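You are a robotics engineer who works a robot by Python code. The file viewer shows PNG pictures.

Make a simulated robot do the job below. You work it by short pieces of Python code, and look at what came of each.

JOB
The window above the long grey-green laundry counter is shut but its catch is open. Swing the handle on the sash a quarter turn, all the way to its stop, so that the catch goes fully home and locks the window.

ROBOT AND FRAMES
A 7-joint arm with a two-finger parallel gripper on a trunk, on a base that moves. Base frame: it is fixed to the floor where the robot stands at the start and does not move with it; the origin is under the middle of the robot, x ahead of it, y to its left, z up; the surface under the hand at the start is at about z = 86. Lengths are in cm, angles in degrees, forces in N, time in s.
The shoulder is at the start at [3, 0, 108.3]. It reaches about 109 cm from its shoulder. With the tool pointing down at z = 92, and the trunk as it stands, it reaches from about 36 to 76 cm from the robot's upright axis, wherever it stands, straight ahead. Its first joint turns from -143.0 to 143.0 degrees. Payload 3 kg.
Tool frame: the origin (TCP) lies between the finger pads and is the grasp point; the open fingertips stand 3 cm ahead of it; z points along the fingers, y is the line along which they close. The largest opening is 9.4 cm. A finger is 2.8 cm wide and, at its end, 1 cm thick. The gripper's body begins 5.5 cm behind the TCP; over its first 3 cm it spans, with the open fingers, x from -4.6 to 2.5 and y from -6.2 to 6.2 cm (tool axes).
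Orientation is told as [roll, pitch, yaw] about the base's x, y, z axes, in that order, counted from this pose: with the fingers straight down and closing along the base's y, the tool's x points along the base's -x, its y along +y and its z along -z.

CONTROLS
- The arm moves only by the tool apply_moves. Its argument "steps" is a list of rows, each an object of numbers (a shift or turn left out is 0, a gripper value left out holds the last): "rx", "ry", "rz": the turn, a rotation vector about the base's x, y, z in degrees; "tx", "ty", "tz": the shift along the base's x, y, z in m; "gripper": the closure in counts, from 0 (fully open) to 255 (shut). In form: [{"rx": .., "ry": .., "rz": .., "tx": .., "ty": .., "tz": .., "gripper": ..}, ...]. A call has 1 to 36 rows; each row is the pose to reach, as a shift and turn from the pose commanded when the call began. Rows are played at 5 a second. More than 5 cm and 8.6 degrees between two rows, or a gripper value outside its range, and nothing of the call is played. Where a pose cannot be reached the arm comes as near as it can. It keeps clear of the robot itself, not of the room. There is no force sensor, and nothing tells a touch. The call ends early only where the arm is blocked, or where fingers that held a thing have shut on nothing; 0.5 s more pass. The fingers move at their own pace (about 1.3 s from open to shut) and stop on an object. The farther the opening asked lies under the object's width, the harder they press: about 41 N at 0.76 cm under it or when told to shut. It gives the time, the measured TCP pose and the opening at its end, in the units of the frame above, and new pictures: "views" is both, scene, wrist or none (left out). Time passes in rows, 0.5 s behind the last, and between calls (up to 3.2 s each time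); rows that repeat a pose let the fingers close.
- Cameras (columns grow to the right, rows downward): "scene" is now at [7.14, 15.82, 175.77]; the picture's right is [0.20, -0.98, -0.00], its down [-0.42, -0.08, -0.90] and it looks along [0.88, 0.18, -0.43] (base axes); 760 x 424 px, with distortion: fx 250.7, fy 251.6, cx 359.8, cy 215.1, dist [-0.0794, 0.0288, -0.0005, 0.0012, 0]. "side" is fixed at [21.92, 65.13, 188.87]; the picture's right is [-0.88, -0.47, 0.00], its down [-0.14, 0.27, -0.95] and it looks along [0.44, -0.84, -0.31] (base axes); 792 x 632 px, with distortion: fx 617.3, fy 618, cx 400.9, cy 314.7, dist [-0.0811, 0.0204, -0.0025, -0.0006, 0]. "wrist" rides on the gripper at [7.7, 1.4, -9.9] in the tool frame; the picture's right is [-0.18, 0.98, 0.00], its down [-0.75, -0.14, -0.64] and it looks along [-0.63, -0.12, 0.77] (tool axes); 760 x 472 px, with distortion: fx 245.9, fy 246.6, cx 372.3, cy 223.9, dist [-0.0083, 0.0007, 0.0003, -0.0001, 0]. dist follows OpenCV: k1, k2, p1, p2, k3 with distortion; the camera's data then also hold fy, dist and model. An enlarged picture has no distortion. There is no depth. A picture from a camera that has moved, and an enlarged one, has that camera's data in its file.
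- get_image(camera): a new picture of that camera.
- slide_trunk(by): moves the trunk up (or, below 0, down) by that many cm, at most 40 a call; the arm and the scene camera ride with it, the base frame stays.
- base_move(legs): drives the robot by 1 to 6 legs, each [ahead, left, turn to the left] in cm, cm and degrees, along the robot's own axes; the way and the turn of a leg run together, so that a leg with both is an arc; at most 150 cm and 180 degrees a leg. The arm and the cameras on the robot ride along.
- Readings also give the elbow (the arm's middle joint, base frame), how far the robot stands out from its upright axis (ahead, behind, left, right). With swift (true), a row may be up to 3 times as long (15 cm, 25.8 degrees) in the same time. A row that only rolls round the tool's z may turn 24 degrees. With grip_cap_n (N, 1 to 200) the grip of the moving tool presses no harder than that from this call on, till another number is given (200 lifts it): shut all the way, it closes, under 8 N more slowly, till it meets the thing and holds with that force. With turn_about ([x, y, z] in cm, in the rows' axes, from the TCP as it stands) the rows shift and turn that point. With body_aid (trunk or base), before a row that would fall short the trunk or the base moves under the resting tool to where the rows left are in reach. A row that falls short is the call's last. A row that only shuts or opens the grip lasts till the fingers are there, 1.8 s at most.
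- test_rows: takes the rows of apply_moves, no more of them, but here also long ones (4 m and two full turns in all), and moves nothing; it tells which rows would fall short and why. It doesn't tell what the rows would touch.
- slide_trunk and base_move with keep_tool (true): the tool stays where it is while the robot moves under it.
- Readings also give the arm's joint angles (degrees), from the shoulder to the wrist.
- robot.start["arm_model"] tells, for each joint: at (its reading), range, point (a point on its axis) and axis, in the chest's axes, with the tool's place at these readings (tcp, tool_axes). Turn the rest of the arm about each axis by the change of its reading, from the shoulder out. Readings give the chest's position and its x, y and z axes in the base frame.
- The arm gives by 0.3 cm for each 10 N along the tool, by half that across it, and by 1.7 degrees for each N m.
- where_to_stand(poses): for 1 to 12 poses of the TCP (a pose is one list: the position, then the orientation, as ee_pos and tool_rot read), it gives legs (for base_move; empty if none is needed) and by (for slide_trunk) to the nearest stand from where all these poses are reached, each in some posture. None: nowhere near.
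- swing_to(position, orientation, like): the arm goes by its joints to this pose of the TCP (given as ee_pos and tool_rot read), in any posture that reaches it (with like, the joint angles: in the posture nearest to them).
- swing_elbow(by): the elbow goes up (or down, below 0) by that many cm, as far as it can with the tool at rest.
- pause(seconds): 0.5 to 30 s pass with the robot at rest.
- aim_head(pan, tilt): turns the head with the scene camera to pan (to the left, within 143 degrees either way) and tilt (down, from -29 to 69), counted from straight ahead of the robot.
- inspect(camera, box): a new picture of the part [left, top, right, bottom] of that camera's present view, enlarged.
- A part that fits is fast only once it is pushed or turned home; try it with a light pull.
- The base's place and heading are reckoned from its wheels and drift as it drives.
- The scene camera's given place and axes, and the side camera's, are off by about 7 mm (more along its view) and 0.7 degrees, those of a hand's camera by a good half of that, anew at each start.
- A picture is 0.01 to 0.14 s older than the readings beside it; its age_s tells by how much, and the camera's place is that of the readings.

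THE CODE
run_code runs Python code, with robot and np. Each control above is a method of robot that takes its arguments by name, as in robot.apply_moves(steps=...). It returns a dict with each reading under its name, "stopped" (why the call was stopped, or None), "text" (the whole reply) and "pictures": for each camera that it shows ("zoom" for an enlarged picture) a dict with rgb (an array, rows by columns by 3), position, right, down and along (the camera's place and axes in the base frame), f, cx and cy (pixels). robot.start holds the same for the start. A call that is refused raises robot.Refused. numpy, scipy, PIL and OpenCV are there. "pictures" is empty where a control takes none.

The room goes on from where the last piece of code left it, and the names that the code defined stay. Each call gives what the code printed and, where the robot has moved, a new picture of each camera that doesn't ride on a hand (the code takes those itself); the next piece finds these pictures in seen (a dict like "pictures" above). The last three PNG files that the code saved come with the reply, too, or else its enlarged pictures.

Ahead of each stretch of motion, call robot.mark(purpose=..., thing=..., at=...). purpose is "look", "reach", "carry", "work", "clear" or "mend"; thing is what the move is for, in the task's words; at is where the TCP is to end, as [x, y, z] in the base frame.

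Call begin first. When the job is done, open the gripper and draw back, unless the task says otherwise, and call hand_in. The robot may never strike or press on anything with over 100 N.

Request:
begin()

```text
The code runs in /workdir/runs/start0.
time_s: 0.0
ee_pos: [51.72, -23.61, 114.79]
tool_rot: [0.0, 0.0, 0.1]
opening: 9.39
joint angles: [32.5, 11.7, -6.0, 19.8, 10.9, 21.8, -30.1]
elbow: [34.91, -13.92, 151.29]
trunk travel left (down, up): [-17.5, 21.5]
robot x, y, heading: [0.14, 0.27, -0.0]
stands out: [58.5, 29.2, 26.7, 30.1]
chest position: [0.2, -0.02, 116.66]
chest axes: [[1.0, 0.0, -0.0023], [0.0, 1.0, 0.0009], [0.0023, -0.0009, 1.0]]
head pan, tilt: [11.4, 25.4]
at 0 s; pictures: scene, side
```

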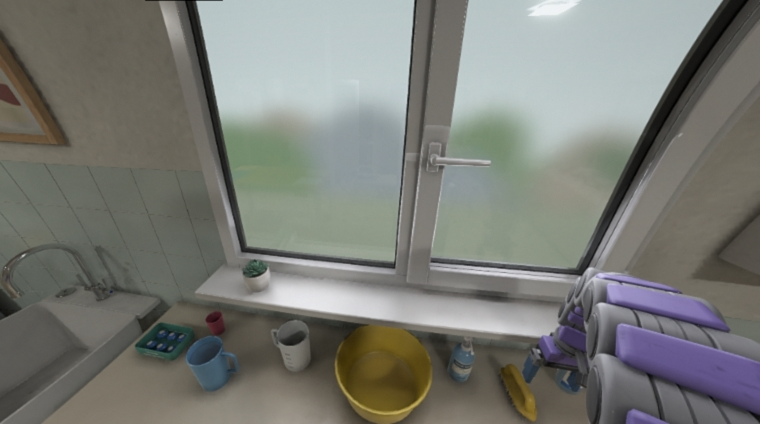

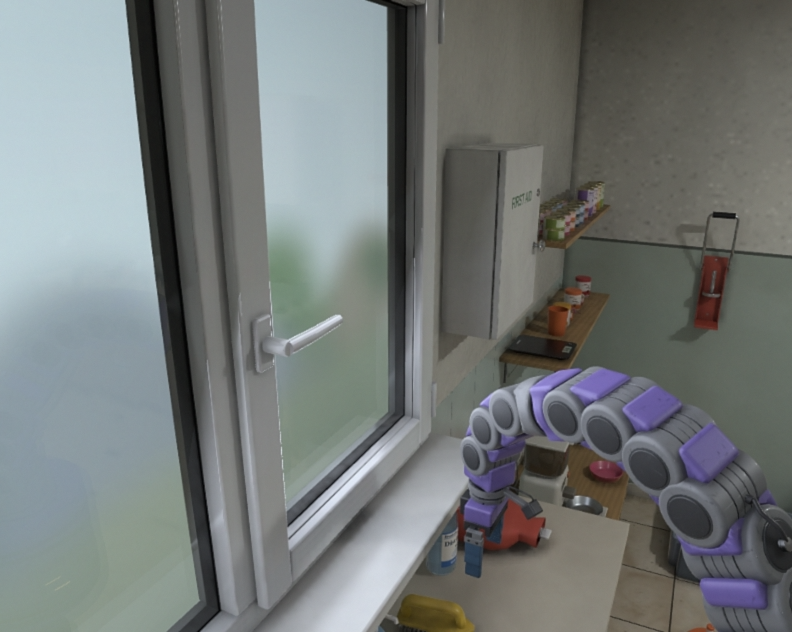

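```python
print(robot.start.keys())
print(robot.start['arm_model'])
print({k:v for k,v in robot.start.items() if k not in('pictures','arm_model','text')})
from PIL import Image
z1=robot.inspect(camera='scene',box=[400,120,520,200])
z2=robot.inspect(camera='side',box=[230,285,370,395])
for z in (z1,z2):
    p=z['pictures']['zoom']; print(z['text']); print({k:v for k,v in p.items() if k!='rgb'}, p['rgb'].shape)
for c,p in robot.start['pictures'].items(): print(c,{k:v for k,v in p.items() if k!='rgb'})
```

```text
dict_keys(['stopped', 'text', 'time_s', 'ee_pos', 'tool_rot', 'opening', 'joint angles', 'elbow', 'trunk travel left (down, up)', 'robot x, y, heading', 'stands out', 'chest position', 'chest axes', 'head pan, tilt', 'pictures', 'arm_model'])
{'at': [32.5, 11.74, -6.02, 19.79, 10.85, 21.79, -30.09], 'range': [[-141.0, 141.0], [-24.0, 37.0], [-36.0, 36.0], [-17.0, 37.0], [-164.0, 164.0], [-39.0, 39.0], [-172.0, 172.0]], 'point': [[2.76, 0.09, -8.41], [6.17, -2.09, 13.03], [13.14, -5.69, 24.16], [34.65, -13.97, 34.54], [40.02, -17.07, 31.72], [51.12, -23.48, 17.95], [51.14, -23.48, 11.95]], 'axis': [[0.0023, -0.0009, -1.0], [1.6121, 2.5301, 0.0015], [1.3807, -0.8791, -1.1493], [1.6976, 3.5572, -0.6815], [0.7881, -0.4554, -0.4141], [1.5023, 2.5968, 0.0032], [0.0031, -0.0006, -1.0]], 'slides': [False, False, False, False, False, False, False], 'tcp': [51.18, -23.49, -1.55], 'tool_axes': [[-1.0, -0.0007, -0.0031], [-0.0007, 1.0, -0.0006], [0.0031, -0.0006, -1.0]]}
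{'stopped': None, 'time_s': 0.0, 'ee_pos': [51.72, -23.61, 114.79], 'tool_rot': [0.0, 0.0, 0.1], 'opening': 9.39, 'joint angles': [32.5, 11.7, -6.0, 19.8, 10.9, 21.8, -30.1], 'elbow': [34.91, -13.92, 151.29], 'trunk travel left (down, up)': [-17.5, 21.5], 'robot x, y, heading': [0.14, 0.27, -0.0], 'stands out': [58.5, 29.2, 26.7, 30.1], 'chest position': [0.2, -0.02, 116.66], 'chest axes': [[1.0, 0.0, -0.0023], [0.0, 1.0, 0.0009], [0.0023, -0.0009, 1.0]], 'head pan, tilt': [11.4, 25.4]}
5.08 times; it has an f, cx and cy of its own
{'position': array([  7.14,  15.82, 175.77]), 'right': array([ 0.1982, -0.9802, -0.0013]), 'down': array([-0.4221, -0.0841, -0.9027]), 'along': array([ 0.8846,  0.1794, -0.4304]), 'f': 1273.0, 'cx': -143.5, 'cy': 498.1, 'age_s': 0.028} (422, 760, 3)
5.60 times; it has an f, cx and cy of its own
{'position': array([ 21.92,  65.13, 188.87]), 'right': array([-0.8842, -0.4671,  0.    ]), 'down': array([-0.144 ,  0.2726, -0.9513]), 'along': array([ 0.4444, -0.8411, -0.3083]), 'f': 3458.5, 'cx': 964.8, 'cy': 172.4, 'age_s': 0.113} (632, 792, 3)
scene {'position': array([  7.14,  15.82, 175.77]), 'right': array([ 0.1982, -0.9802, -0.0013]), 'down': array([-0.4221, -0.0841, -0.9027]), 'along': array([ 0.8846,  0.1794, -0.4304]), 'f': 250.7, 'cx': 359.8, 'cy': 215.1, 'fy': 251.6, 'dist': array([-0.0794,  0.0288, -0.0005,  0.0012,  0.    ]), 'model': 'radial', 'age_s': 0.028}
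wrist {'position': array([ 43.99, -22.27, 124.7 ]), 'right': array([ 1.843e-01,  9.828e-01, -1.000e-04]), 'down': array([ 0.7545, -0.1415,  0.6409]), 'along': array([ 0.6298, -0.1181, -0.7677]), 'f': 245.9, 'cx': 372.3, 'cy': 223.9, 'fy': 246.6, 'dist': array([-0.0083,  0.0007,  0.0003, -0.0001,  0.    ]), 'model': 'radial', 'age_s': 0.031}
side {'position': array([ 21.92,  65.13, 188.87]), 'right': array([-0.8842, -0.4671,  0.    ]), 'down': array([-0.144 ,  0.2726, -0.9513]), 'along': array([ 0.4444, -0.8411, -0.3083]), 'f': 617.3, 'cx': 400.9, 'cy': 314.7, 'fy': 618.0, 'dist': array([-0.0811,  0.0204, -0.0025, -0.0006,  0.    ]), 'model': 'radial', 'age_s': 0.113}
at 0 s; pictures: 002_zoom.png, 003_zoom.png
```

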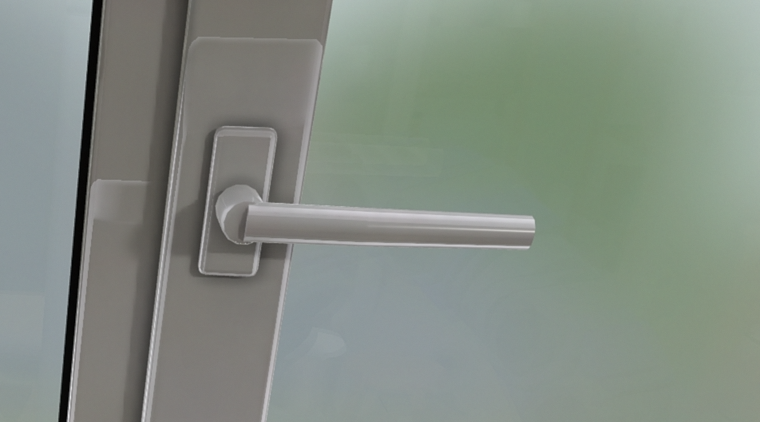

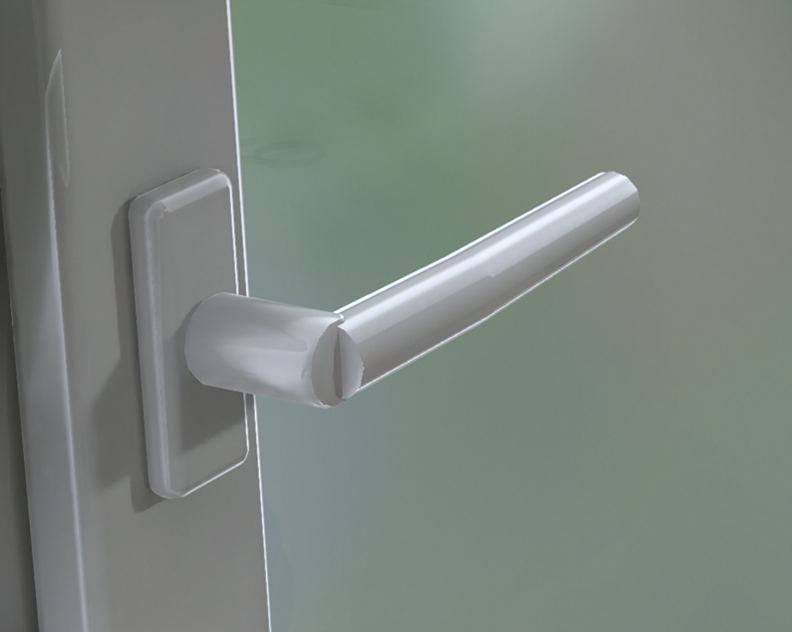

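```python
import cv2
def ray(p,u,v):
    f=p['f'];fy=p.get('fy',f)
    if 'dist' in p and p['dist'] is not None:
        K=np.array([[f,0,p['cx']],[0,fy,p['cy']],[0,0,1.]])
        x,y=cv2.undistortPointsIter(np.array([[[u,v]]],float),K,np.array(p['dist'],float),None,None,(3,100,1e-9))[0,0]
    else: x,y=(u-p['cx'])/f,(v-p['cy'])/fy
    d=np.array(p['along'])+x*np.array(p['right'])+y*np.array(p['down'])
    return np.array(p['position'],float),d/np.linalg.norm(d)
def tri(*rs):
    A=np.zeros((3,3));b=np.zeros(3)
    for o,d in rs:
        M=np.eye(3)-np.outer(d,d);A+=M;b+=M@o
    X=np.linalg.solve(A,b)
    return X,[round(float(np.linalg.norm(np.cross(X-o,d))),2) for o,d in rs]
def proj(p,X):
    X=np.array(X,float)-p['position'];x=X@p['right']/(X@p['along']);y=X@p['down']/(X@p['along'])
    if p.get('dist') is not None:
        k1,k2,p1,p2,k3=p['dist'];r=x*x+y*y;k=1+k1*r+k2*r*r+k3*r**3
        x,y=x*k+2*p1*x*y+p2*(r+2*x*x),y*k+p1*(r+2*y*y)+2*p2*x*y
    return np.array([p['f']*x+p['cx'],p.get('fy',p['f'])*y+p['cy']])
A=z1['pictures']['zoom'];B=z2['pictures']['zoom']
np.set_printoptions(precision=2,suppress=True)
for n,a,b in [('tip',(532,232),(622,196)),('hub end',(243,223),(338,364)),('plate TR',(275,134),(229,178)),('plate TL',(216,133),(158,207)),('plate BL',(200,273),(174,494)),('plate BR',(256,275),(247,457)),('neck base',(239,207),(210,339))]:
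    print(n,*tri(ray(A,*a),ray(B,*b)))
S=robot.start['pictures']
Image.fromarray(S['wrist']['rgb']).save('w.png')
z3=robot.inspect(camera='scene',box=[340,200,640,368])
z4=robot.inspect(camera='side',box=[170,380,486,632])
Image.fromarray(z3['pictures']['zoom']['rgb']).save('z3.png');Image.fromarray(z4['pictures']['zoom']['rgb']).save('z4.png')
```

```text
tip [ 66.93  -2.09 162.26] [0.07, 0.07]
hub end [ 66.16  10.16 162.23] [0.12, 0.12]
plate TR [ 69.86   8.9  165.52] [0.14, 0.14]
plate TL [ 69.62  11.53 165.59] [0.07, 0.07]
plate BL [ 69.82  11.49 158.92] [0.07, 0.07]
plate BR [ 69.93   8.88 158.88] [0.13, 0.13]
neck base [ 69.7   10.09 162.16] [0.13, 0.13]
at 0 s; pictures: w.png, z3.png, z4.png
```

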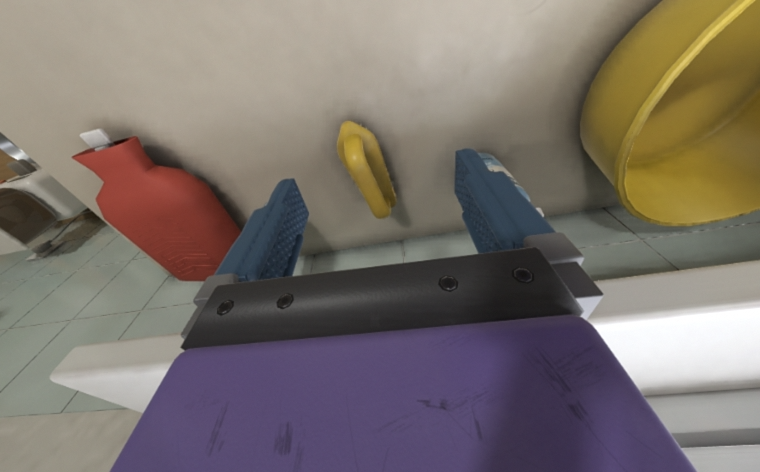

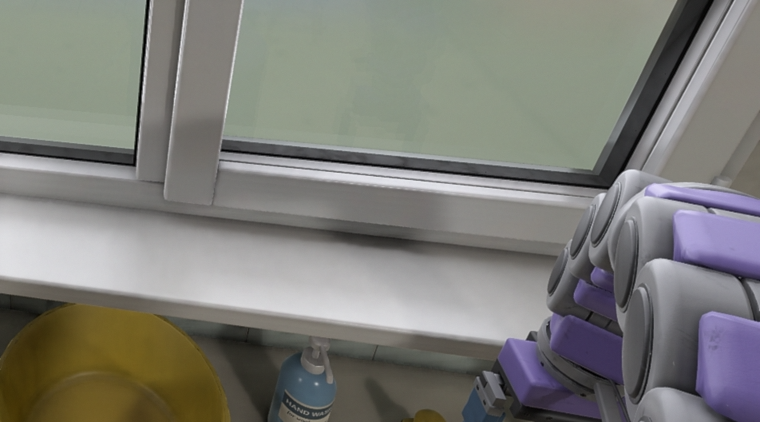

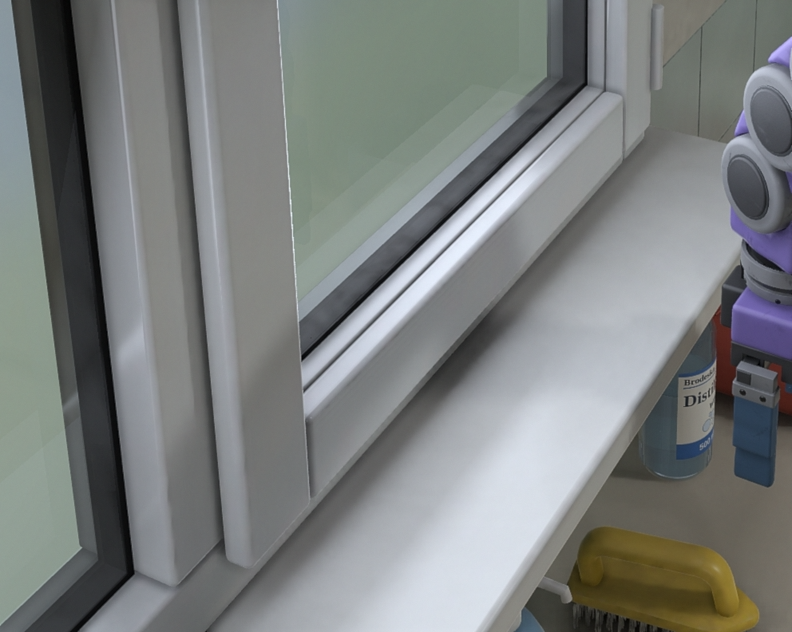

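```python
C=z3['pictures']['zoom'];D=z4['pictures']['zoom']
def hdir(p,a,b):
    n=np.cross(ray(p,*a)[1],ray(p,*b)[1]);d=np.cross(n,[0,0,1]);d/=np.linalg.norm(d)
    if d[1]<0:d=-d
    return d,np.degrees(np.arctan2(-d[0],d[1]))
print(hdir(C,(222,149),(608,187)))
print(hdir(C,(0,276),(500,345)))
print(hdir(D,(303,358),(586,86)))
print(hdir(D,(313,499),(623,160)))
print(hdir(S['scene'],(246,252),(578,274)))
print(hdir(A,(260,203),(530,216)),hdir(B,(345,313),(604,172)))
print('stile BL',tri(ray(C,165,199),ray(D,243,567)))
print('stile BR',tri(ray(C,212,205),ray(D,311,507)))
print('glass corner',tri(ray(C,608,187),ray(D,586,86)))
from scipy.spatial.transform import Rotation as R
R0=np.diag([-1.,1,-1])
def rpy(M): return R.from_matrix(M@R0.T).as_euler('xyz',degrees=True)
def mat(e): return R.from_euler('xyz',e,degrees=True).as_matrix()@R0
print(mat([0,-90,0]))
print(robot.start['text'])
```

```text
(array([-0.03,  1.  ,  0.  ]), np.float64(1.5716823857876616))
(array([-0.03,  1.  ,  0.  ]), np.float64(1.571440799876082))
(array([-0.03,  1.  ,  0.  ]), np.float64(1.8189394483413441))
(array([-0.02,  1.  ,  0.  ]), np.float64(1.420605986673677))
(array([-0.08,  1.  ,  0.  ]), np.float64(4.606837477415103))
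(array([ 0.03,  1.  , -0.  ]), np.float64(-1.9840352577440326)) (array([-0.05,  1.  ,  0.  ]), np.float64(2.822873063273582))
stile BL (array([ 71.08,  13.48, 122.58]), [0.04, 0.04])
stile BR (array([ 70.81,   7.57, 122.54]), [0.19, 0.19])
glass corner (array([ 75.18, -37.2 , 129.41]), [0.0, 0.0])
[[-0.  0.  1.]
 [ 0.  1.  0.]
 [-1.  0. -0.]]
time_s: 0.0
ee_pos: [51.72, -23.61, 114.79]
tool_rot: [0.0, 0.0, 0.1]
opening: 9.39
joint angles: [32.5, 11.7, -6.0, 19.8, 10.9, 21.8, -30.1]
elbow: [34.91, -13.92, 151.29]
trunk travel left (down, up): [-17.5, 21.5]
robot x, y, heading: [0.14, 0.27, -0.0]
stands out: [58.5, 29.2, 26.7, 30.1]
chest position: [0.2, -0.02, 116.66]
chest axes: [[1.0, 0.0, -0.0023], [0.0, 1.0, 0.0009], [0.0023, -0.0009, 1.0]]
head pan, tilt: [11.4, 25.4]
at 0 s; pictures: none, as the robot has not moved
```

```python
yaw=np.radians(1.6);N=np.array([np.cos(yaw),np.sin(yaw),0]);L=np.array([-np.sin(yaw),np.cos(yaw),0]);Z=np.array([0,0,1.])
H=np.array([66.2,10.1,162.23])
def pose(th,r=7.5,back=0,s=1):
    Rr=R.from_rotvec(N*np.radians(th)).as_matrix()
    x=-L*s;M=np.column_stack([x,np.cross(N,x),N])
    return H+Rr@(-L*r)-N*back,Rr@M
def row(P,M,P0,M0,g=None):
    d=(P-P0)/100;rv=R.from_matrix(M@M0.T).as_rotvec(degrees=True)
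    o=dict(tx=float(d[0]),ty=float(d[1]),tz=float(d[2]),rx=float(rv[0]),ry=float(rv[1]),rz=float(rv[2]))
    if g is not None:o['gripper']=g
    return o
P0=np.array(robot.start['ee_pos']);M0=mat(robot.start['tool_rot'])
for s in (1,-1):
    ps=[pose(0,back=10,s=s),pose(0,s=s),pose(30,s=s),pose(60,s=s),pose(93,s=s)]
    print([np.r_[p,rpy(m)] for p,m in ps])
    print(robot.where_to_stand(poses=[list(map(float,np.r_[p,rpy(m)])) for p,m in ps])['text'])
    print(robot.test_rows(steps=[row(p,m,P0,M0) for p,m in ps])['text'])
```

```text
[array([ 56.41,   2.32, 162.23, -90.  ,   0.  ,  91.6 ]), array([ 66.41,   2.6 , 162.23, -90.  ,   0.  ,  91.6 ]), array([ 66.38,   3.61, 158.48, -90.  , -30.  ,  91.6 ]), array([ 66.3 ,   6.35, 155.73, -90.  , -60.  ,  91.6 ]), array([ 66.19,  10.49, 154.74,  90.  , -87.  , -88.4 ])]
legs: []
by: 0.0
every row is in reach
[array([ 56.41,   2.32, 162.23,  90.  ,   0.  , -88.4 ]), array([ 66.41,   2.6 , 162.23,  90.  ,   0.  , -88.4 ]), array([ 66.38,   3.61, 158.48,  90.  ,  30.  , -88.4 ]), array([ 66.3 ,   6.35, 155.73,  90.  ,  60.  , -88.4 ]), array([ 66.19,  10.49, 154.74, -90.  ,  87.  ,  91.6 ])]
legs: []
by: 0.0
would fall short: row 5 (row 5: the arm can't take that pose from this posture; short by 3.0 cm and 232.0 degrees; another posture of the arm reaches the last pose; with body_aid the robot looks for a place from which the rows are in reach)
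at 0 s; pictures: scene, side
```

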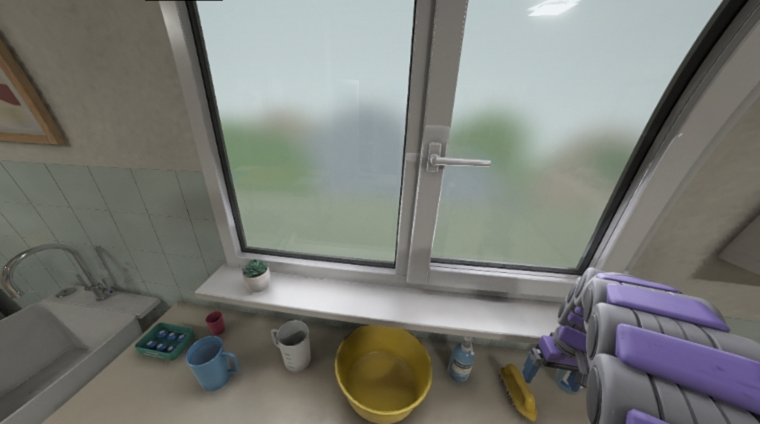

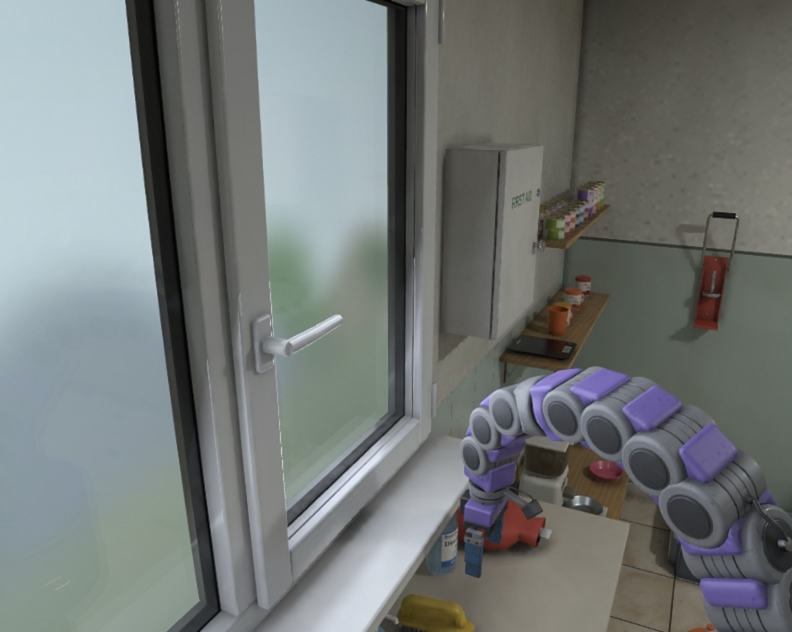

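```python
from scipy.optimize import least_squares
from scipy.spatial.transform import Slerp
# sill edge: intersect two planes
def plane(p,a,b):
    n=np.cross(ray(p,*a)[1],ray(p,*b)[1]);return n,n@p['position']
n1,c1=plane(C,(0,276),(500,345));n2,c2=plane(D,(480,631),(738,250))
for y in (-24,0): print('sill',np.linalg.solve(np.array([n1,n2,[0,1,0]]),[c1,c2,y]))
am=robot.start['arm_model']
def fk(q,st=robot.start):
    Rm=np.eye(3);t=np.zeros(3);pts=[]
    for i in range(7):
        p=np.array(am['point'][i]);pts.append(Rm@p+t)
        Ri=R.from_rotvec(np.array(am['axis'][i])*np.radians(q[i]-am['at'][i])).as_matrix()
        t=t+Rm@(p-Ri@p);Rm=Rm@Ri
    Cx=np.array(st['chest axes']).T;c=np.array(st['chest position'])
    return c+Cx@(Rm@am['tcp']+t),Cx@Rm@np.array(am['tool_axes']).T,[c+Cx@p for p in pts]
lo,hi=np.array(am['range']).T;w=np.linalg.norm(am['axis'],axis=1)
def ik(P,M,q0):
    def f(q):
        p,m,_=fk(q);return np.r_[p-P,0.5*R.from_matrix(m@M.T).as_rotvec(degrees=True),0.01*w*(q-q0)]
    r=least_squares(f,q0,bounds=(lo,hi));return r.x,np.linalg.norm(r.fun[:6])
P1,M1=pose(0,back=9)
n=22;sl=Slerp([0,1],R.from_matrix([M0,M1]))
tt=np.linspace(0,1,201);v=np.minimum(1,np.minimum(tt,1-tt)/0.18+0.05);cs=np.r_[0,np.cumsum((v[1:]+v[:-1])/2)];cs/=cs[-1]
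def ease(t): return float(np.interp(t,tt,cs))
Ca=P0+np.array([-1,6,18]);Cb=P1+np.array([-5,-6,-10])
path=[]
for i in range(1,n+1):
    s=ease(i/n);P=(1-s)**3*P0+3*s*(1-s)**2*Ca+3*s*s*(1-s)*Cb+s**3*P1
    path.append((P,sl(s).as_matrix()))
q=np.array(am['at'])
for P,M in path+[pose(a) for a in (0,15,30,45,60,75,92)]:
    q,e=ik(P,M,q);print(P,q,round(e,2),fk(q)[2][3])
print(np.degrees(R.from_matrix(M1@M0.T).magnitude()))
rows=[row(P,M,P0,M0) for P,M in path]
print(robot.test_rows(steps=rows+[row(*pose(a),P0,M0) for a in (0,15,30,45,60,75,92,98)])['text'])
```

```text
sill [ 60.07 -24.   117.9 ]
sill [ 59.18   0.   118.16]
[ 51.69 -23.44 115.31] [ 32.22  11.61  -6.11  19.79  10.73  21.63 -30.39] 0.0 [ 34.9  -13.72 151.31]
[ 51.63 -22.99 116.57] [ 31.48  10.79  -6.2   20.43  10.64  20.86 -31.59] 0.0 [ 34.29 -12.75 152.57]
[ 51.55 -22.24 118.58] [ 30.24   9.53  -6.32  21.37  10.43  19.71 -33.38] 0.0 [ 33.24 -11.2  154.43]
[ 51.48 -21.13 121.32] [ 28.44   7.89  -6.45  22.49  10.05  18.29 -35.61] 0.0 [ 31.66  -9.09 156.71]
[ 51.45 -19.83 124.28] [ 26.38   6.2   -6.58  23.5    9.51  16.91 -37.77] 0.0 [ 29.78  -6.85 158.84]
[ 51.46 -18.44 127.23] [ 24.23   4.6   -6.74  24.33   8.89  15.7  -39.69] 0.0 [ 27.77  -4.69 160.63]
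[ 51.53 -16.97 130.17] [ 22.01   3.11  -6.95  24.99   8.2   14.62 -41.44] 0.0 [ 25.69  -2.66 162.1 ]
[ 51.65 -15.44 133.07] [ 19.75   1.73  -7.2   25.48   7.45  13.66 -43.07] 0.0 [ 23.59  -0.77 163.27]
[ 51.82 -13.86 135.94] [ 17.47   0.48  -7.48  25.81   6.65  12.78 -44.64] 0.0 [ 21.54   0.92 164.16]
[ 52.04 -12.25 138.75] [ 15.21  -0.63  -7.79  26.01   5.8   11.96 -46.21] 0.0 [ 19.6    2.4  164.82]
[ 52.32 -10.63 141.51] [ 13.    -1.59  -8.07  26.1    4.9   11.16 -47.83] 0.0 [ 17.82   3.65 165.28]
[ 52.64  -9.01 144.2 ] [ 10.87  -2.39  -8.31  26.08   3.93  10.35 -49.56] 0.0 [ 16.24   4.65 165.61]
[ 53.02  -7.4  146.8 ] [  8.87  -3.04  -8.45  25.97   2.86   9.5  -51.44] 0.0 [ 14.89   5.4  165.83]
[ 53.46  -5.82 149.31] [  7.01  -3.52  -8.45  25.8    1.64   8.59 -53.51] 0.0 [ 13.79   5.89 165.99]
[ 53.95  -4.29 151.72] [  5.28  -3.85  -8.24  25.57   0.22   7.62 -55.8 ] 0.0 [ 12.97   6.13 166.13]
[ 54.49  -2.82 154.02] [  3.67  -4.02  -7.79  25.29  -1.49   6.58 -58.33] 0.0 [ 12.42   6.1  166.27]
[ 55.1   -1.43 156.2 ] [  2.13  -4.05  -7.02  24.97  -3.6    5.47 -61.12] 0.0 [ 12.15   5.78 166.43]
[ 55.75  -0.13 158.24] [  0.57  -3.94  -5.87  24.61  -6.26   4.32 -64.16] 0.0 [ 12.15   5.17 166.59]
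[ 56.41   0.98 160.  ] [ -0.99  -3.73  -4.41  24.24  -9.41   3.26 -67.18] 0.0 [ 12.39   4.32 166.73]
[ 56.93   1.74 161.21] [ -2.29  -3.52  -3.03  23.94 -12.27   2.5  -69.53] 0.0 [ 12.72   3.51 166.8 ]
[ 57.27   2.18 161.94] [ -3.21  -3.37  -2.02  23.74 -14.36   2.04 -71.05] 0.0 [ 12.99   2.91 166.82]
[ 57.41   2.35 162.23] [ -3.61  -3.3   -1.56  23.65 -15.29   1.86 -71.7 ] 0.0 [ 13.12   2.64 166.82]
[ 66.41   2.6  162.23] [ -5.23   1.25   0.7   18.77 -17.88   3.87 -73.86] 0.01 [ 21.76   1.98 164.33]
[ 66.4    2.86 160.29] [ -2.58   1.36  -0.82  19.62  -8.26   2.51 -65.18] 0.01 [ 21.98   2.28 164.24]
[ 66.38   3.61 158.48] [ -1.24   1.52  -1.75  20.41   1.47   1.27 -57.97] 0.01 [ 22.29   2.56 164.08]
[ 66.35   4.8  156.93] [ -1.17   1.72  -2.    21.09  10.83   0.16 -51.84] 0.01 [ 22.65   2.73 163.91]
[ 66.3    6.35 155.73] [ -2.16   1.97  -1.6   21.65  19.6   -0.87 -46.39] 0.01 [ 23.06   2.78 163.72]
[ 66.25   8.16 154.99] [ -4.     2.25  -0.67  22.04  27.7   -1.83 -41.26] 0.0 [ 23.51   2.75 163.51]
[ 66.19  10.36 154.73] [ -6.81   2.56   0.86  22.25  36.08  -2.82 -35.48] 0.0 [ 24.04   2.66 163.23]
120.86977132040678
every row is in reach
at 0 s; pictures: scene, side
```

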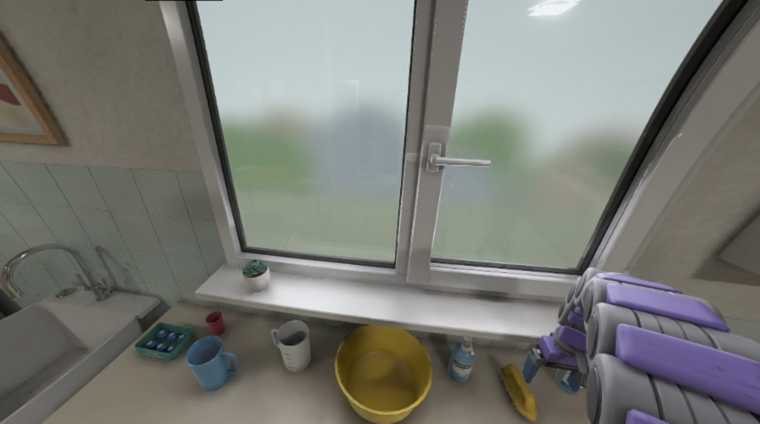

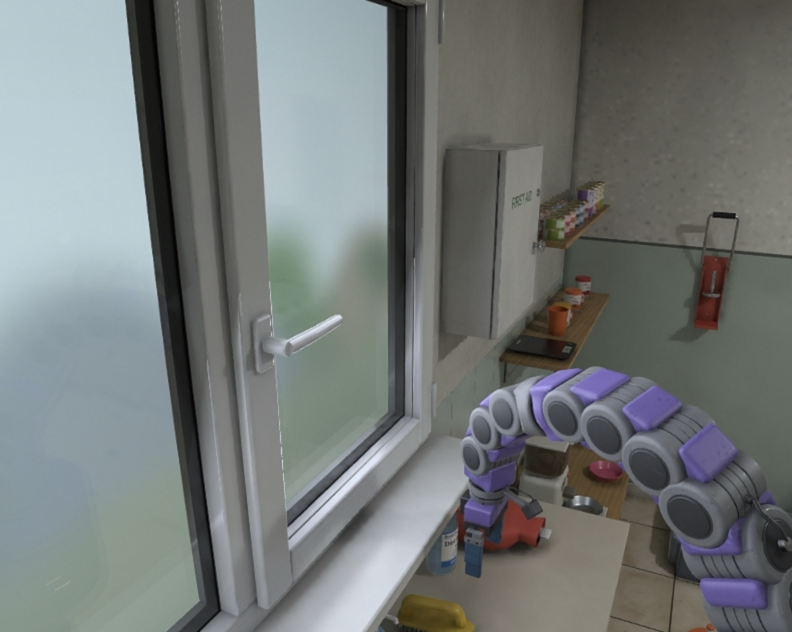

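```python
P1,M1=pose(0,back=7.5)
Ca=P0+np.array([-0.5,5,20]);Cb=P1+np.array([-2,-7,-10])
path=[]
for i in range(1,n+1):
    s=ease(i/n);P=(1-s)**3*P0+3*s*(1-s)**2*Ca+3*s*s*(1-s)*Cb+s**3*P1
    path.append((P,sl(s).as_matrix()))
rows=[row(P,M,P0,M0) for P,M in path]
t=robot.test_rows(steps=rows)['text'];print(t)
if 'every row' in t:
    robot.mark(purpose='reach',thing='handle on the sash',at=[float(x) for x in pose(0)[0]])
    r=robot.apply_moves(steps=rows,views='wrist');print(r['text'])
    W1=r['pictures']['wrist'];Image.fromarray(W1['rgb']).save('w1.png')
    print({k:v for k,v in W1.items() if k!='rgb'})
    print(proj(W1,H),proj(W1,[66.93,-2.09,162.26]))
```

```text
every row is in reach
time_s: 5.7
ee_pos: [58.79, 2.27, 162.41]
tool_rot: [-89.9, 0.0, 91.6]
opening: 9.39
joint angles: [-0.6, -2.5, -2.0, 25.8, -15.2, -1.9, -70.9]
elbow: [12.57, 1.29, 164.4]
joints allow a turn about the tool's z of: [360.0, -110.0]
trunk travel left (down, up): [-17.5, 21.5]
robot x, y, heading: [0.14, 0.27, -0.0]
stands out: [61.8, 29.2, 26.7, 26.9]
chest position: [0.12, -0.01, 116.78]
chest axes: [[1.0, 0.0, -0.0012], [0.0, 1.0, -0.0007], [0.0012, 0.0007, 1.0]]
head pan, tilt: [11.4, 25.4]
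{'position': array([ 49.07,  -5.59, 160.9 ]), 'right': array([-0.01,  0.18, -0.98]), 'down': array([-0.66,  0.74,  0.14]), 'along': array([0.75, 0.65, 0.12]), 'f': 245.9, 'cx': 372.3, 'cy': 223.9, 'fy': 246.6, 'dist': array([-0.01,  0.  ,  0.  , -0.  ,  0.  ]), 'model': 'radial', 'age_s': 0.027}
[387.75 228.04] [359.68  83.18]
at 6 s; pictures: scene, side, w1.png
```

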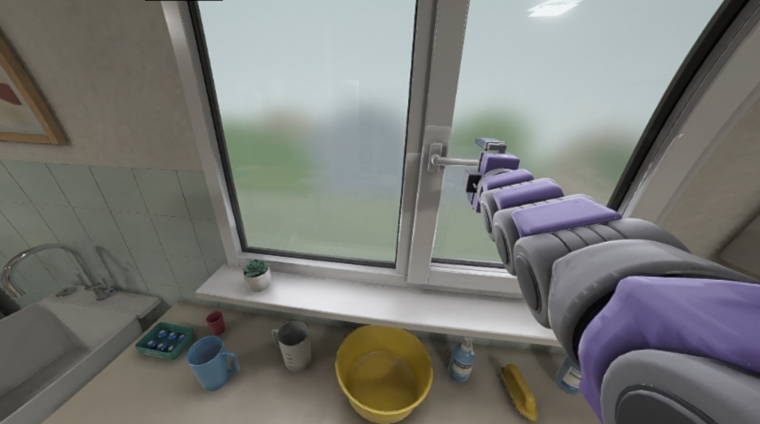

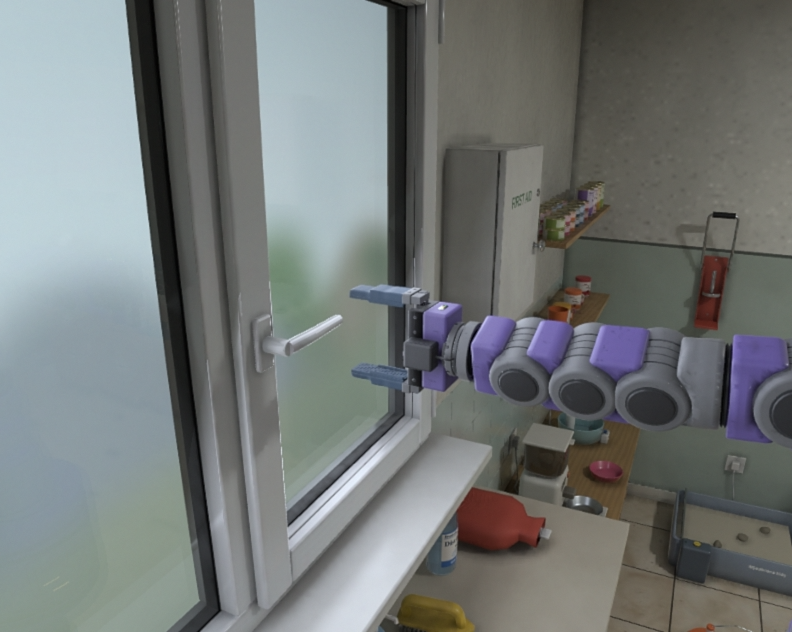

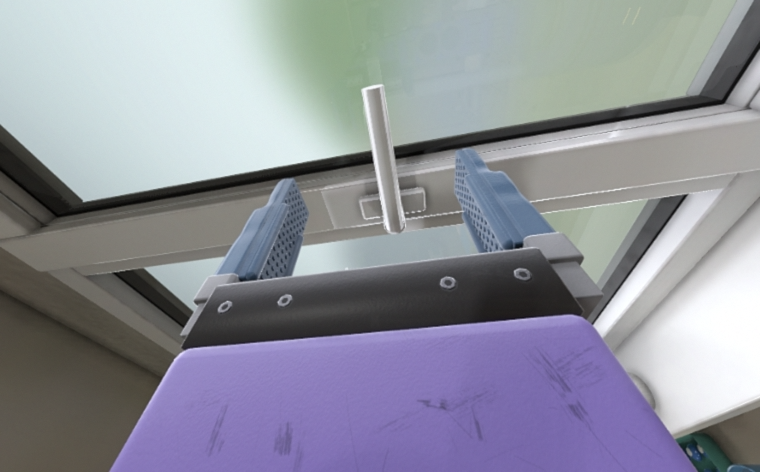

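```python
E=robot.inspect(camera='wrist',box=[250,70,530,244])['pictures']['zoom']
F=robot.inspect(camera='side',box=[240,265,430,417])['pictures']['zoom']
G=robot.inspect(camera='wrist',box=[330,168,457,247])['pictures']['zoom']
Pc=np.array(r['ee_pos']);Mc=mat(r['tool_rot'])
for sy in (-1,1):
    for dx in (-0.7,0,0.7):
        X=Pc+Mc@[dx,sy*4.7,3];print(sy,dx,X,proj(F,X),proj(E,X))
```

```text
-1 -0.7 [ 61.78   3.05 167.1 ] [462.7  140.59] [139.38 368.55]
-1 0 [ 61.8    2.35 167.1 ] [474.53 134.7 ] [128.37 344.47]
-1 0.7 [ 61.82   1.65 167.1 ] [486.18 128.9 ] [116.7  318.98]
1 -0.7 [ 61.76   3.05 157.7 ] [470.73 429.85] [539.88 305.44]
1 0 [ 61.78   2.35 157.7 ] [482.07 422.01] [540.35 277.56]
1 0.7 [ 61.8    1.65 157.7 ] [493.25 414.3 ] [540.85 247.9 ]
at 6 s; pictures: 016_zoom.png, 017_zoom.png, 018_zoom.png
```

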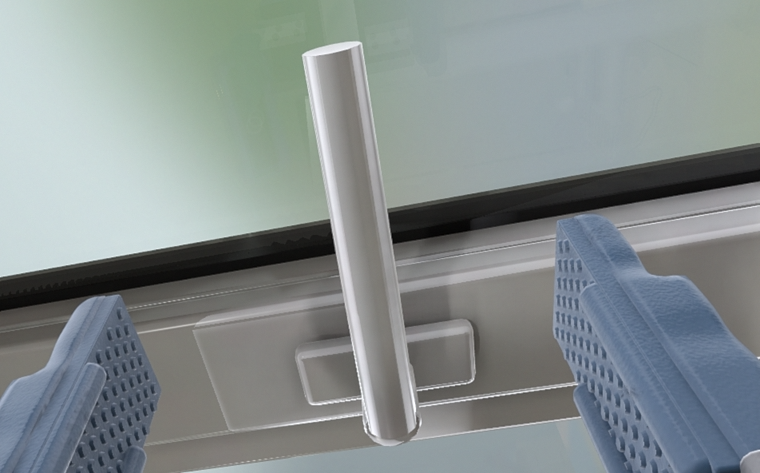

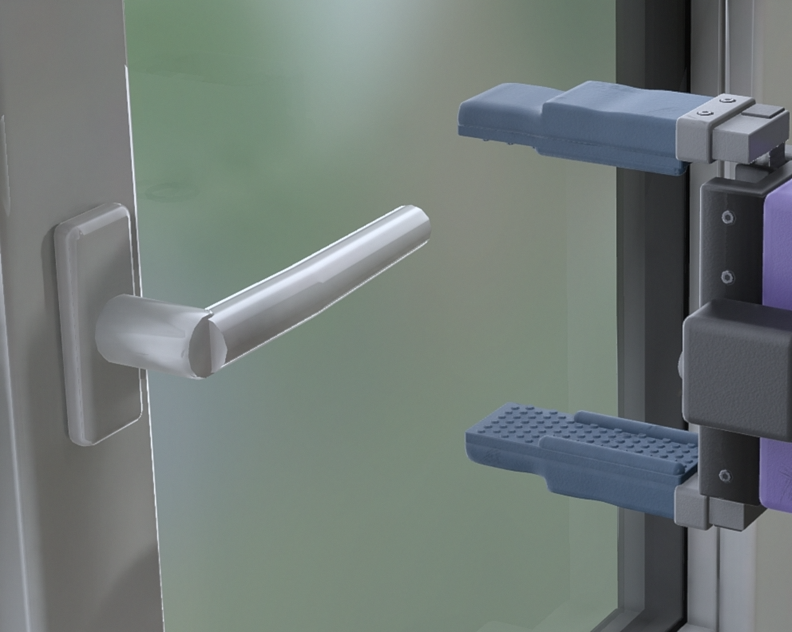

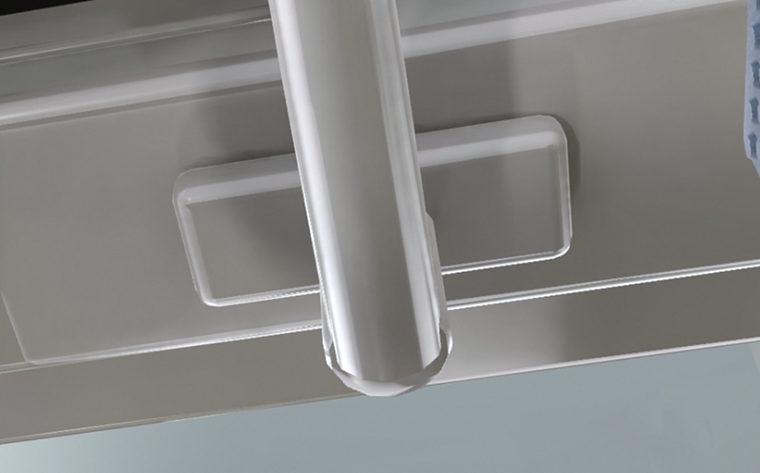

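```python
I=robot.inspect(camera='scene',box=[410,125,537,196])['pictures']['zoom']
for sy in (-5.7,-4.7,4.7):
    for dx in (-0.7,0,0.7):
        X=Pc+Mc@[dx,sy,3];print(sy,dx,X,proj(I,X))
```

```text
-5.7 -0.7 [ 61.78   3.05 168.1 ] [394.73  96.33]
-5.7 0 [ 61.8    2.35 168.1 ] [416.12  96.87]
-5.7 0.7 [ 61.82   1.65 168.1 ] [437.6   97.42]
-4.7 -0.7 [ 61.78   3.05 167.1 ] [388.87 125.84]
-4.7 0 [ 61.8    2.35 167.1 ] [410.06 126.45]
-4.7 0.7 [ 61.82   1.65 167.1 ] [431.34 127.05]
4.7 -0.7 [ 61.76   3.05 157.7 ] [338.3  380.38]
4.7 0 [ 61.78   2.35 157.7 ] [357.8  381.44]
4.7 0.7 [ 61.8    1.65 157.7 ] [377.38 382.52]
at 6 s; pictures: 019_zoom.png
```

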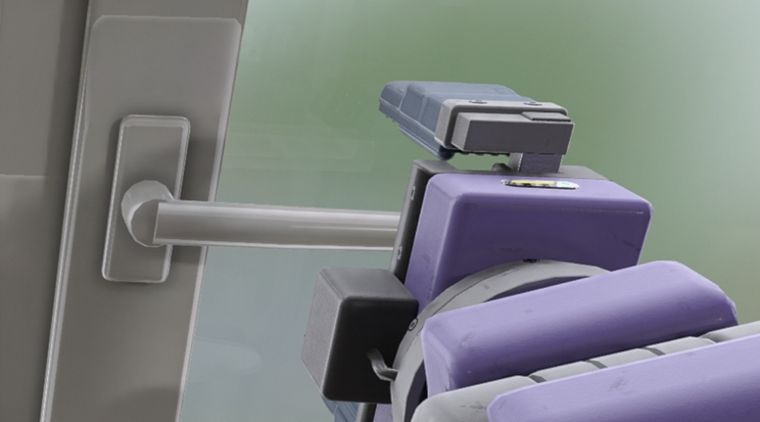

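```python
cams={'scene':0,'side':1,'wrist':2}
def pert(p,c):
    Mx=np.column_stack([p['right'],p['down'],p['along']]);q=dict(p)
    q['position']=p['position']+Mx@c[:3];M2=Mx@R.from_rotvec(np.radians(c[3:])).as_matrix()
    q['right'],q['down'],q['along']=M2.T;return q
obs={'tip':[(0,A,532,232),(1,B,622,196),(2,E,332,49)],
'hub':[(0,A,243,223),(1,B,338,364),(0,I,155,223),(1,F,207,347),(2,G,389,357)],
'TR':[(0,A,274,135),(1,B,229,180),(0,I,188,124),(2,G,184,203)],
'TL':[(0,A,216,134),(1,B,162,212),(0,I,122,122),(2,G,208,303)],
'BL':[(0,A,200,273),(1,B,176,496),(0,I,104,279),(2,G,568,253)],
'BR':[(0,A,256,275),(1,B,247,457),(0,I,167,281),(2,G,559,142)]}
names=list(obs)
fobs=[(2,E,(1,-1),121,295),(2,E,(-1,-1),160,388),(2,E,(1,1),557,220),(2,E,(-1,1),554,330),(1,F,(-1,1),466,432),(1,F,(1,1),510,403),(1,F,(-1,-1),458,135),(0,I,(-1,-1),379,110)]
def res(x):
    c=x[:18].reshape(3,6);X=x[18:36].reshape(6,3);hw,hy,tz=x[36:39];o=[]
    for i,k in enumerate(names):
        for ci,p,u,v in obs[k]: o+=list((proj(pert(p,c[ci]),X[i])-[u,v])/(5 if p is G else 2.5))
    for ci,p,(a,b),u,v in fobs: o+=list((proj(pert(p,c[ci]),Pc+Mc@[a*hw,b*hy,tz])-[u,v])/3)
    o+=list((c/np.array([[.4,.4,.6,.4,.4,.4]]*2+[[.25,.25,.35,.25,.25,.25]])).ravel())
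    o+=[(hw-1.35)/.15,(hy-4.75)/.1,(tz-3)/.15]
    return np.array(o)
x0=np.r_[np.zeros(18),np.concatenate([tri(*[ray(p,u,v) for _,p,u,v in obs[k]])[0] for k in names]),1.35,4.75,3]
s=least_squares(res,x0);print(s.cost,s.x[:18].reshape(3,6),s.x[36:])
X=s.x[18:36].reshape(6,3)
for k,x in zip(names,X):print(k,x)
print('plate centre',X[2:].mean(0));print(np.sqrt(np.diag(np.linalg.inv(s.jac.T@s.jac)))[18:24]);print(s.fun)
```

```text
7.670520455269395 [[-0.01  0.13  0.38 -0.19 -0.15  0.06]
 [-0.09 -0.04  0.02 -0.22 -0.09 -0.09]
 [-0.3   0.02 -0.25 -0.   -0.1  -0.16]] [1.35 4.79 3.01]
tip [ 67.06  -1.86 161.87]
hub [ 66.34  10.29 161.84]
TR [ 69.91   9.17 165.12]
TL [ 69.77  11.62 165.14]
BL [ 69.92  11.66 158.52]
BR [ 69.97   9.13 158.53]
plate centre [ 69.9   10.39 161.83]
[0.18 0.07 0.06 0.16 0.08 0.06]
[ 0.02 -0.29 -0.08  0.97 -0.8  -0.15  0.36  0.1  -0.21 -0.17 -0.58  0.07
  0.37 -0.12  0.21 -0.06 -0.4  -0.    0.37 -0.24 -0.81  0.31 -0.17 -0.63
  0.81 -0.19 -0.62 -0.13  1.03  0.41  0.44  1.2   0.34 -0.07 -0.12  0.49
  0.34 -0.19 -0.44  0.18 -0.51  0.01  0.41 -0.12 -0.78  0.04 -0.15 -0.66
 -0.23 -0.08  0.55  0.24  0.3   0.2   0.05 -0.1   0.08 -0.31 -0.16 -0.62
  0.03 -0.13  0.24 -0.16 -0.03  0.32  0.63 -0.48 -0.37  0.16 -0.22 -0.1
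  0.04 -0.54 -0.22 -0.24 -1.18  0.1  -0.7  -0.   -0.4  -0.65 -0.02  0.38
  0.1 ]
at 6 s; pictures: none, as the robot has not moved
```

```python
H=np.array([66.1,10.3,161.85]);RR=8.0
Pg,Mg=pose(0,r=RR)
Pcmd,Mcmd=P1,M1
rows=[]
for f,g in zip((0.08,0.28,0.53,0.77,0.94,1.0),(20,50,80,110,135,155)):
    rows.append(row(Pcmd+(Pg-Pcmd)*f,Mg,Pcmd,Mcmd,g))
off=np.array(r['ee_pos'])-Pcmd;print(off)
for k,f in zip(rows,(0.08,0.28,0.53,0.77,0.94,1.0)): k['tz']-=f*0.001
rows.append(dict(rows[-1],gripper=255))
robot.mark(purpose='reach',thing='handle on the sash',at=[float(x) for x in Pg])
r=robot.apply_moves(steps=rows,views='wrist');print(r['text'])
Pcmd=Pg-[0,0,0.1];Mcmd=Mg
Image.fromarray(r['pictures']['wrist']['rgb']).save('w2.png')
F2=robot.inspect(camera='side',box=[240,265,430,417])['pictures']['zoom'];Image.fromarray(F2['rgb']).save('f2.png')
```

```text
[-0.12 -0.12  0.18]
time_s: 7.8
ee_pos: [66.03, 2.33, 161.76]
tool_rot: [-89.6, 0.1, 91.6]
opening: 1.68
joint angles: [-0.4, 1.5, -1.4, 22.3, -16.5, -1.2, -70.7]
elbow: [19.84, 1.27, 163.64]
joints allow a turn about the tool's z of: [360.0, -200.0]
trunk travel left (down, up): [-17.5, 21.5]
robot x, y, heading: [0.14, 0.27, -0.0]
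stands out: [69.1, 29.2, 26.7, 26.9]
chest position: [0.13, -0.05, 116.78]
chest axes: [[1.0, 0.0, -0.0013], [0.0, 1.0, -0.0004], [0.0013, 0.0004, 1.0]]
head pan, tilt: [11.4, 25.4]
at 8 s; pictures: scene, side, w2.png, f2.png
```

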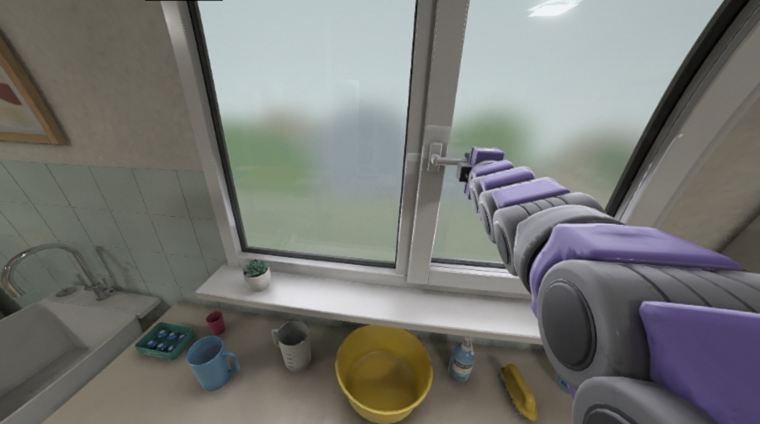

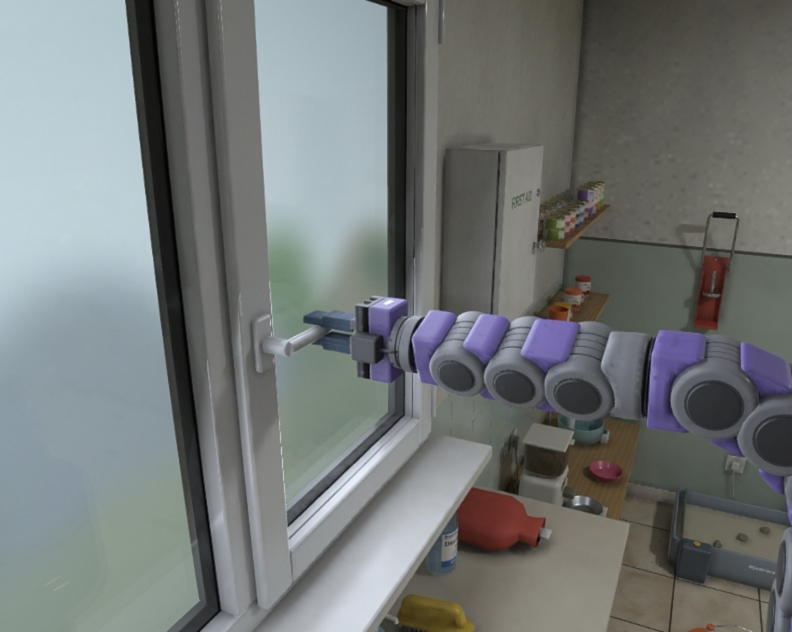

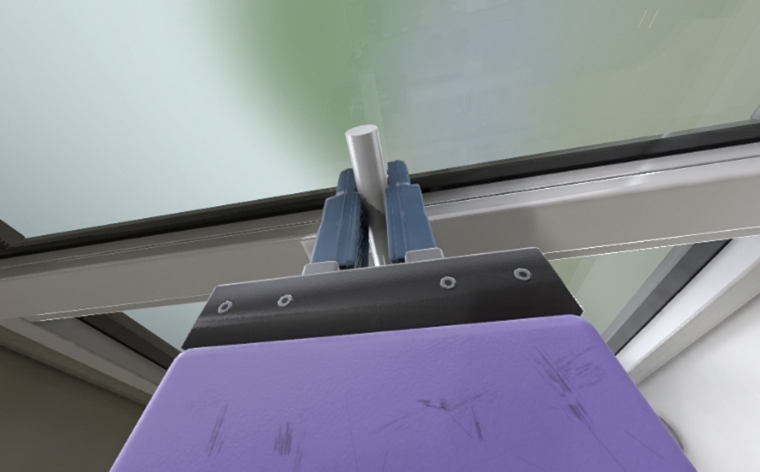

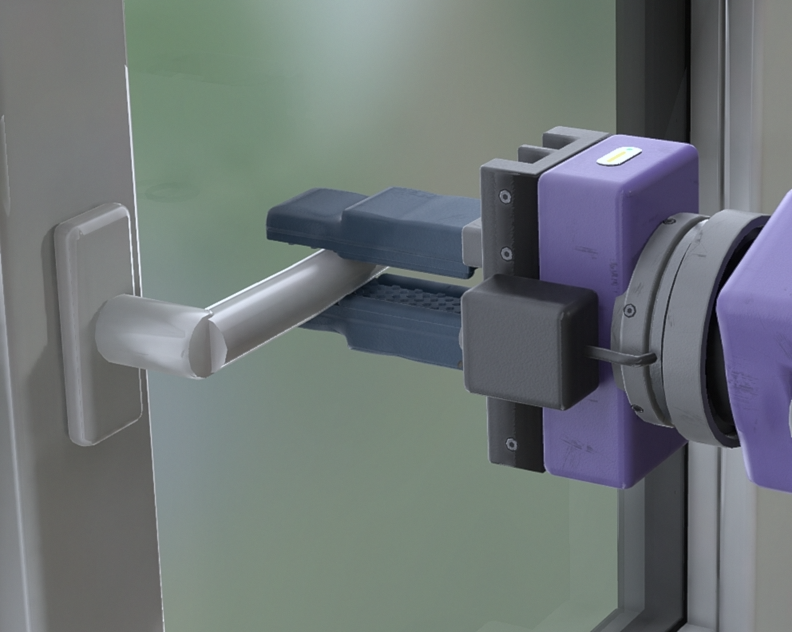

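```python
def turn(angs):
    global Pcmd,Mcmd,r
    ps=[pose(a,r=RR) for a in angs];ps=[(p-[0,0,0.1],m) for p,m in ps]
    r=robot.apply_moves(steps=[row(p,m,Pcmd,Mcmd) for p,m in ps],views='wrist');print(r['text'],r['stopped'])
    Pcmd,Mcmd=ps[-1]
    P=np.array(r['ee_pos']);M=mat(r['tool_rot']);d=P-H
    print('cmd',angs[-1],'pos angle',np.degrees(np.arctan2(-d[2],-d@L)),'radius',np.hypot(d[2],d@L),'err',P-Pcmd,'rot err',R.from_matrix(M@Mcmd.T).as_rotvec(degrees=True))
    Image.fromarray(r['pictures']['wrist']['rgb']).save('w.png')
    f=robot.inspect(camera='side',box=[215,285,435,461])['pictures']['zoom'];Image.fromarray(f['rgb']).save('f.png');return f
robot.mark(purpose='work',thing='handle on the sash',at=[float(x) for x in pose(90,r=RR)[0]])
f=turn([1.5,4,7])
```

```text
time_s: 8.8
ee_pos: [65.98, 2.33, 161.8]
tool_rot: [-90.6, -4.2, 92.0]
opening: 1.82
joint angles: [-0.2, 1.5, -1.5, 22.7, -14.3, -2.1, -68.5]
elbow: [20.03, 1.17, 163.33]
joints allow a turn about the tool's z of: [360.0, -210.0]
trunk travel left (down, up): [-17.5, 21.5]
robot x, y, heading: [0.14, 0.27, -0.0]
stands out: [69.1, 29.2, 26.7, 26.9]
chest position: [0.06, 0.04, 116.7]
chest axes: [[1.0, 0.0, -0.0001], [0.0, 1.0, -0.0002], [0.0001, 0.0002, 1.0]]
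head pan, tilt: [11.4, 25.4] None
cmd 7 pos angle 0.3597333102533417 radius 7.963698984007747 err [-0.34 -0.03  1.02] rot err [-2.78 -0.68  0.34]
at 9 s; pictures: scene, side, w.png, f.png
```

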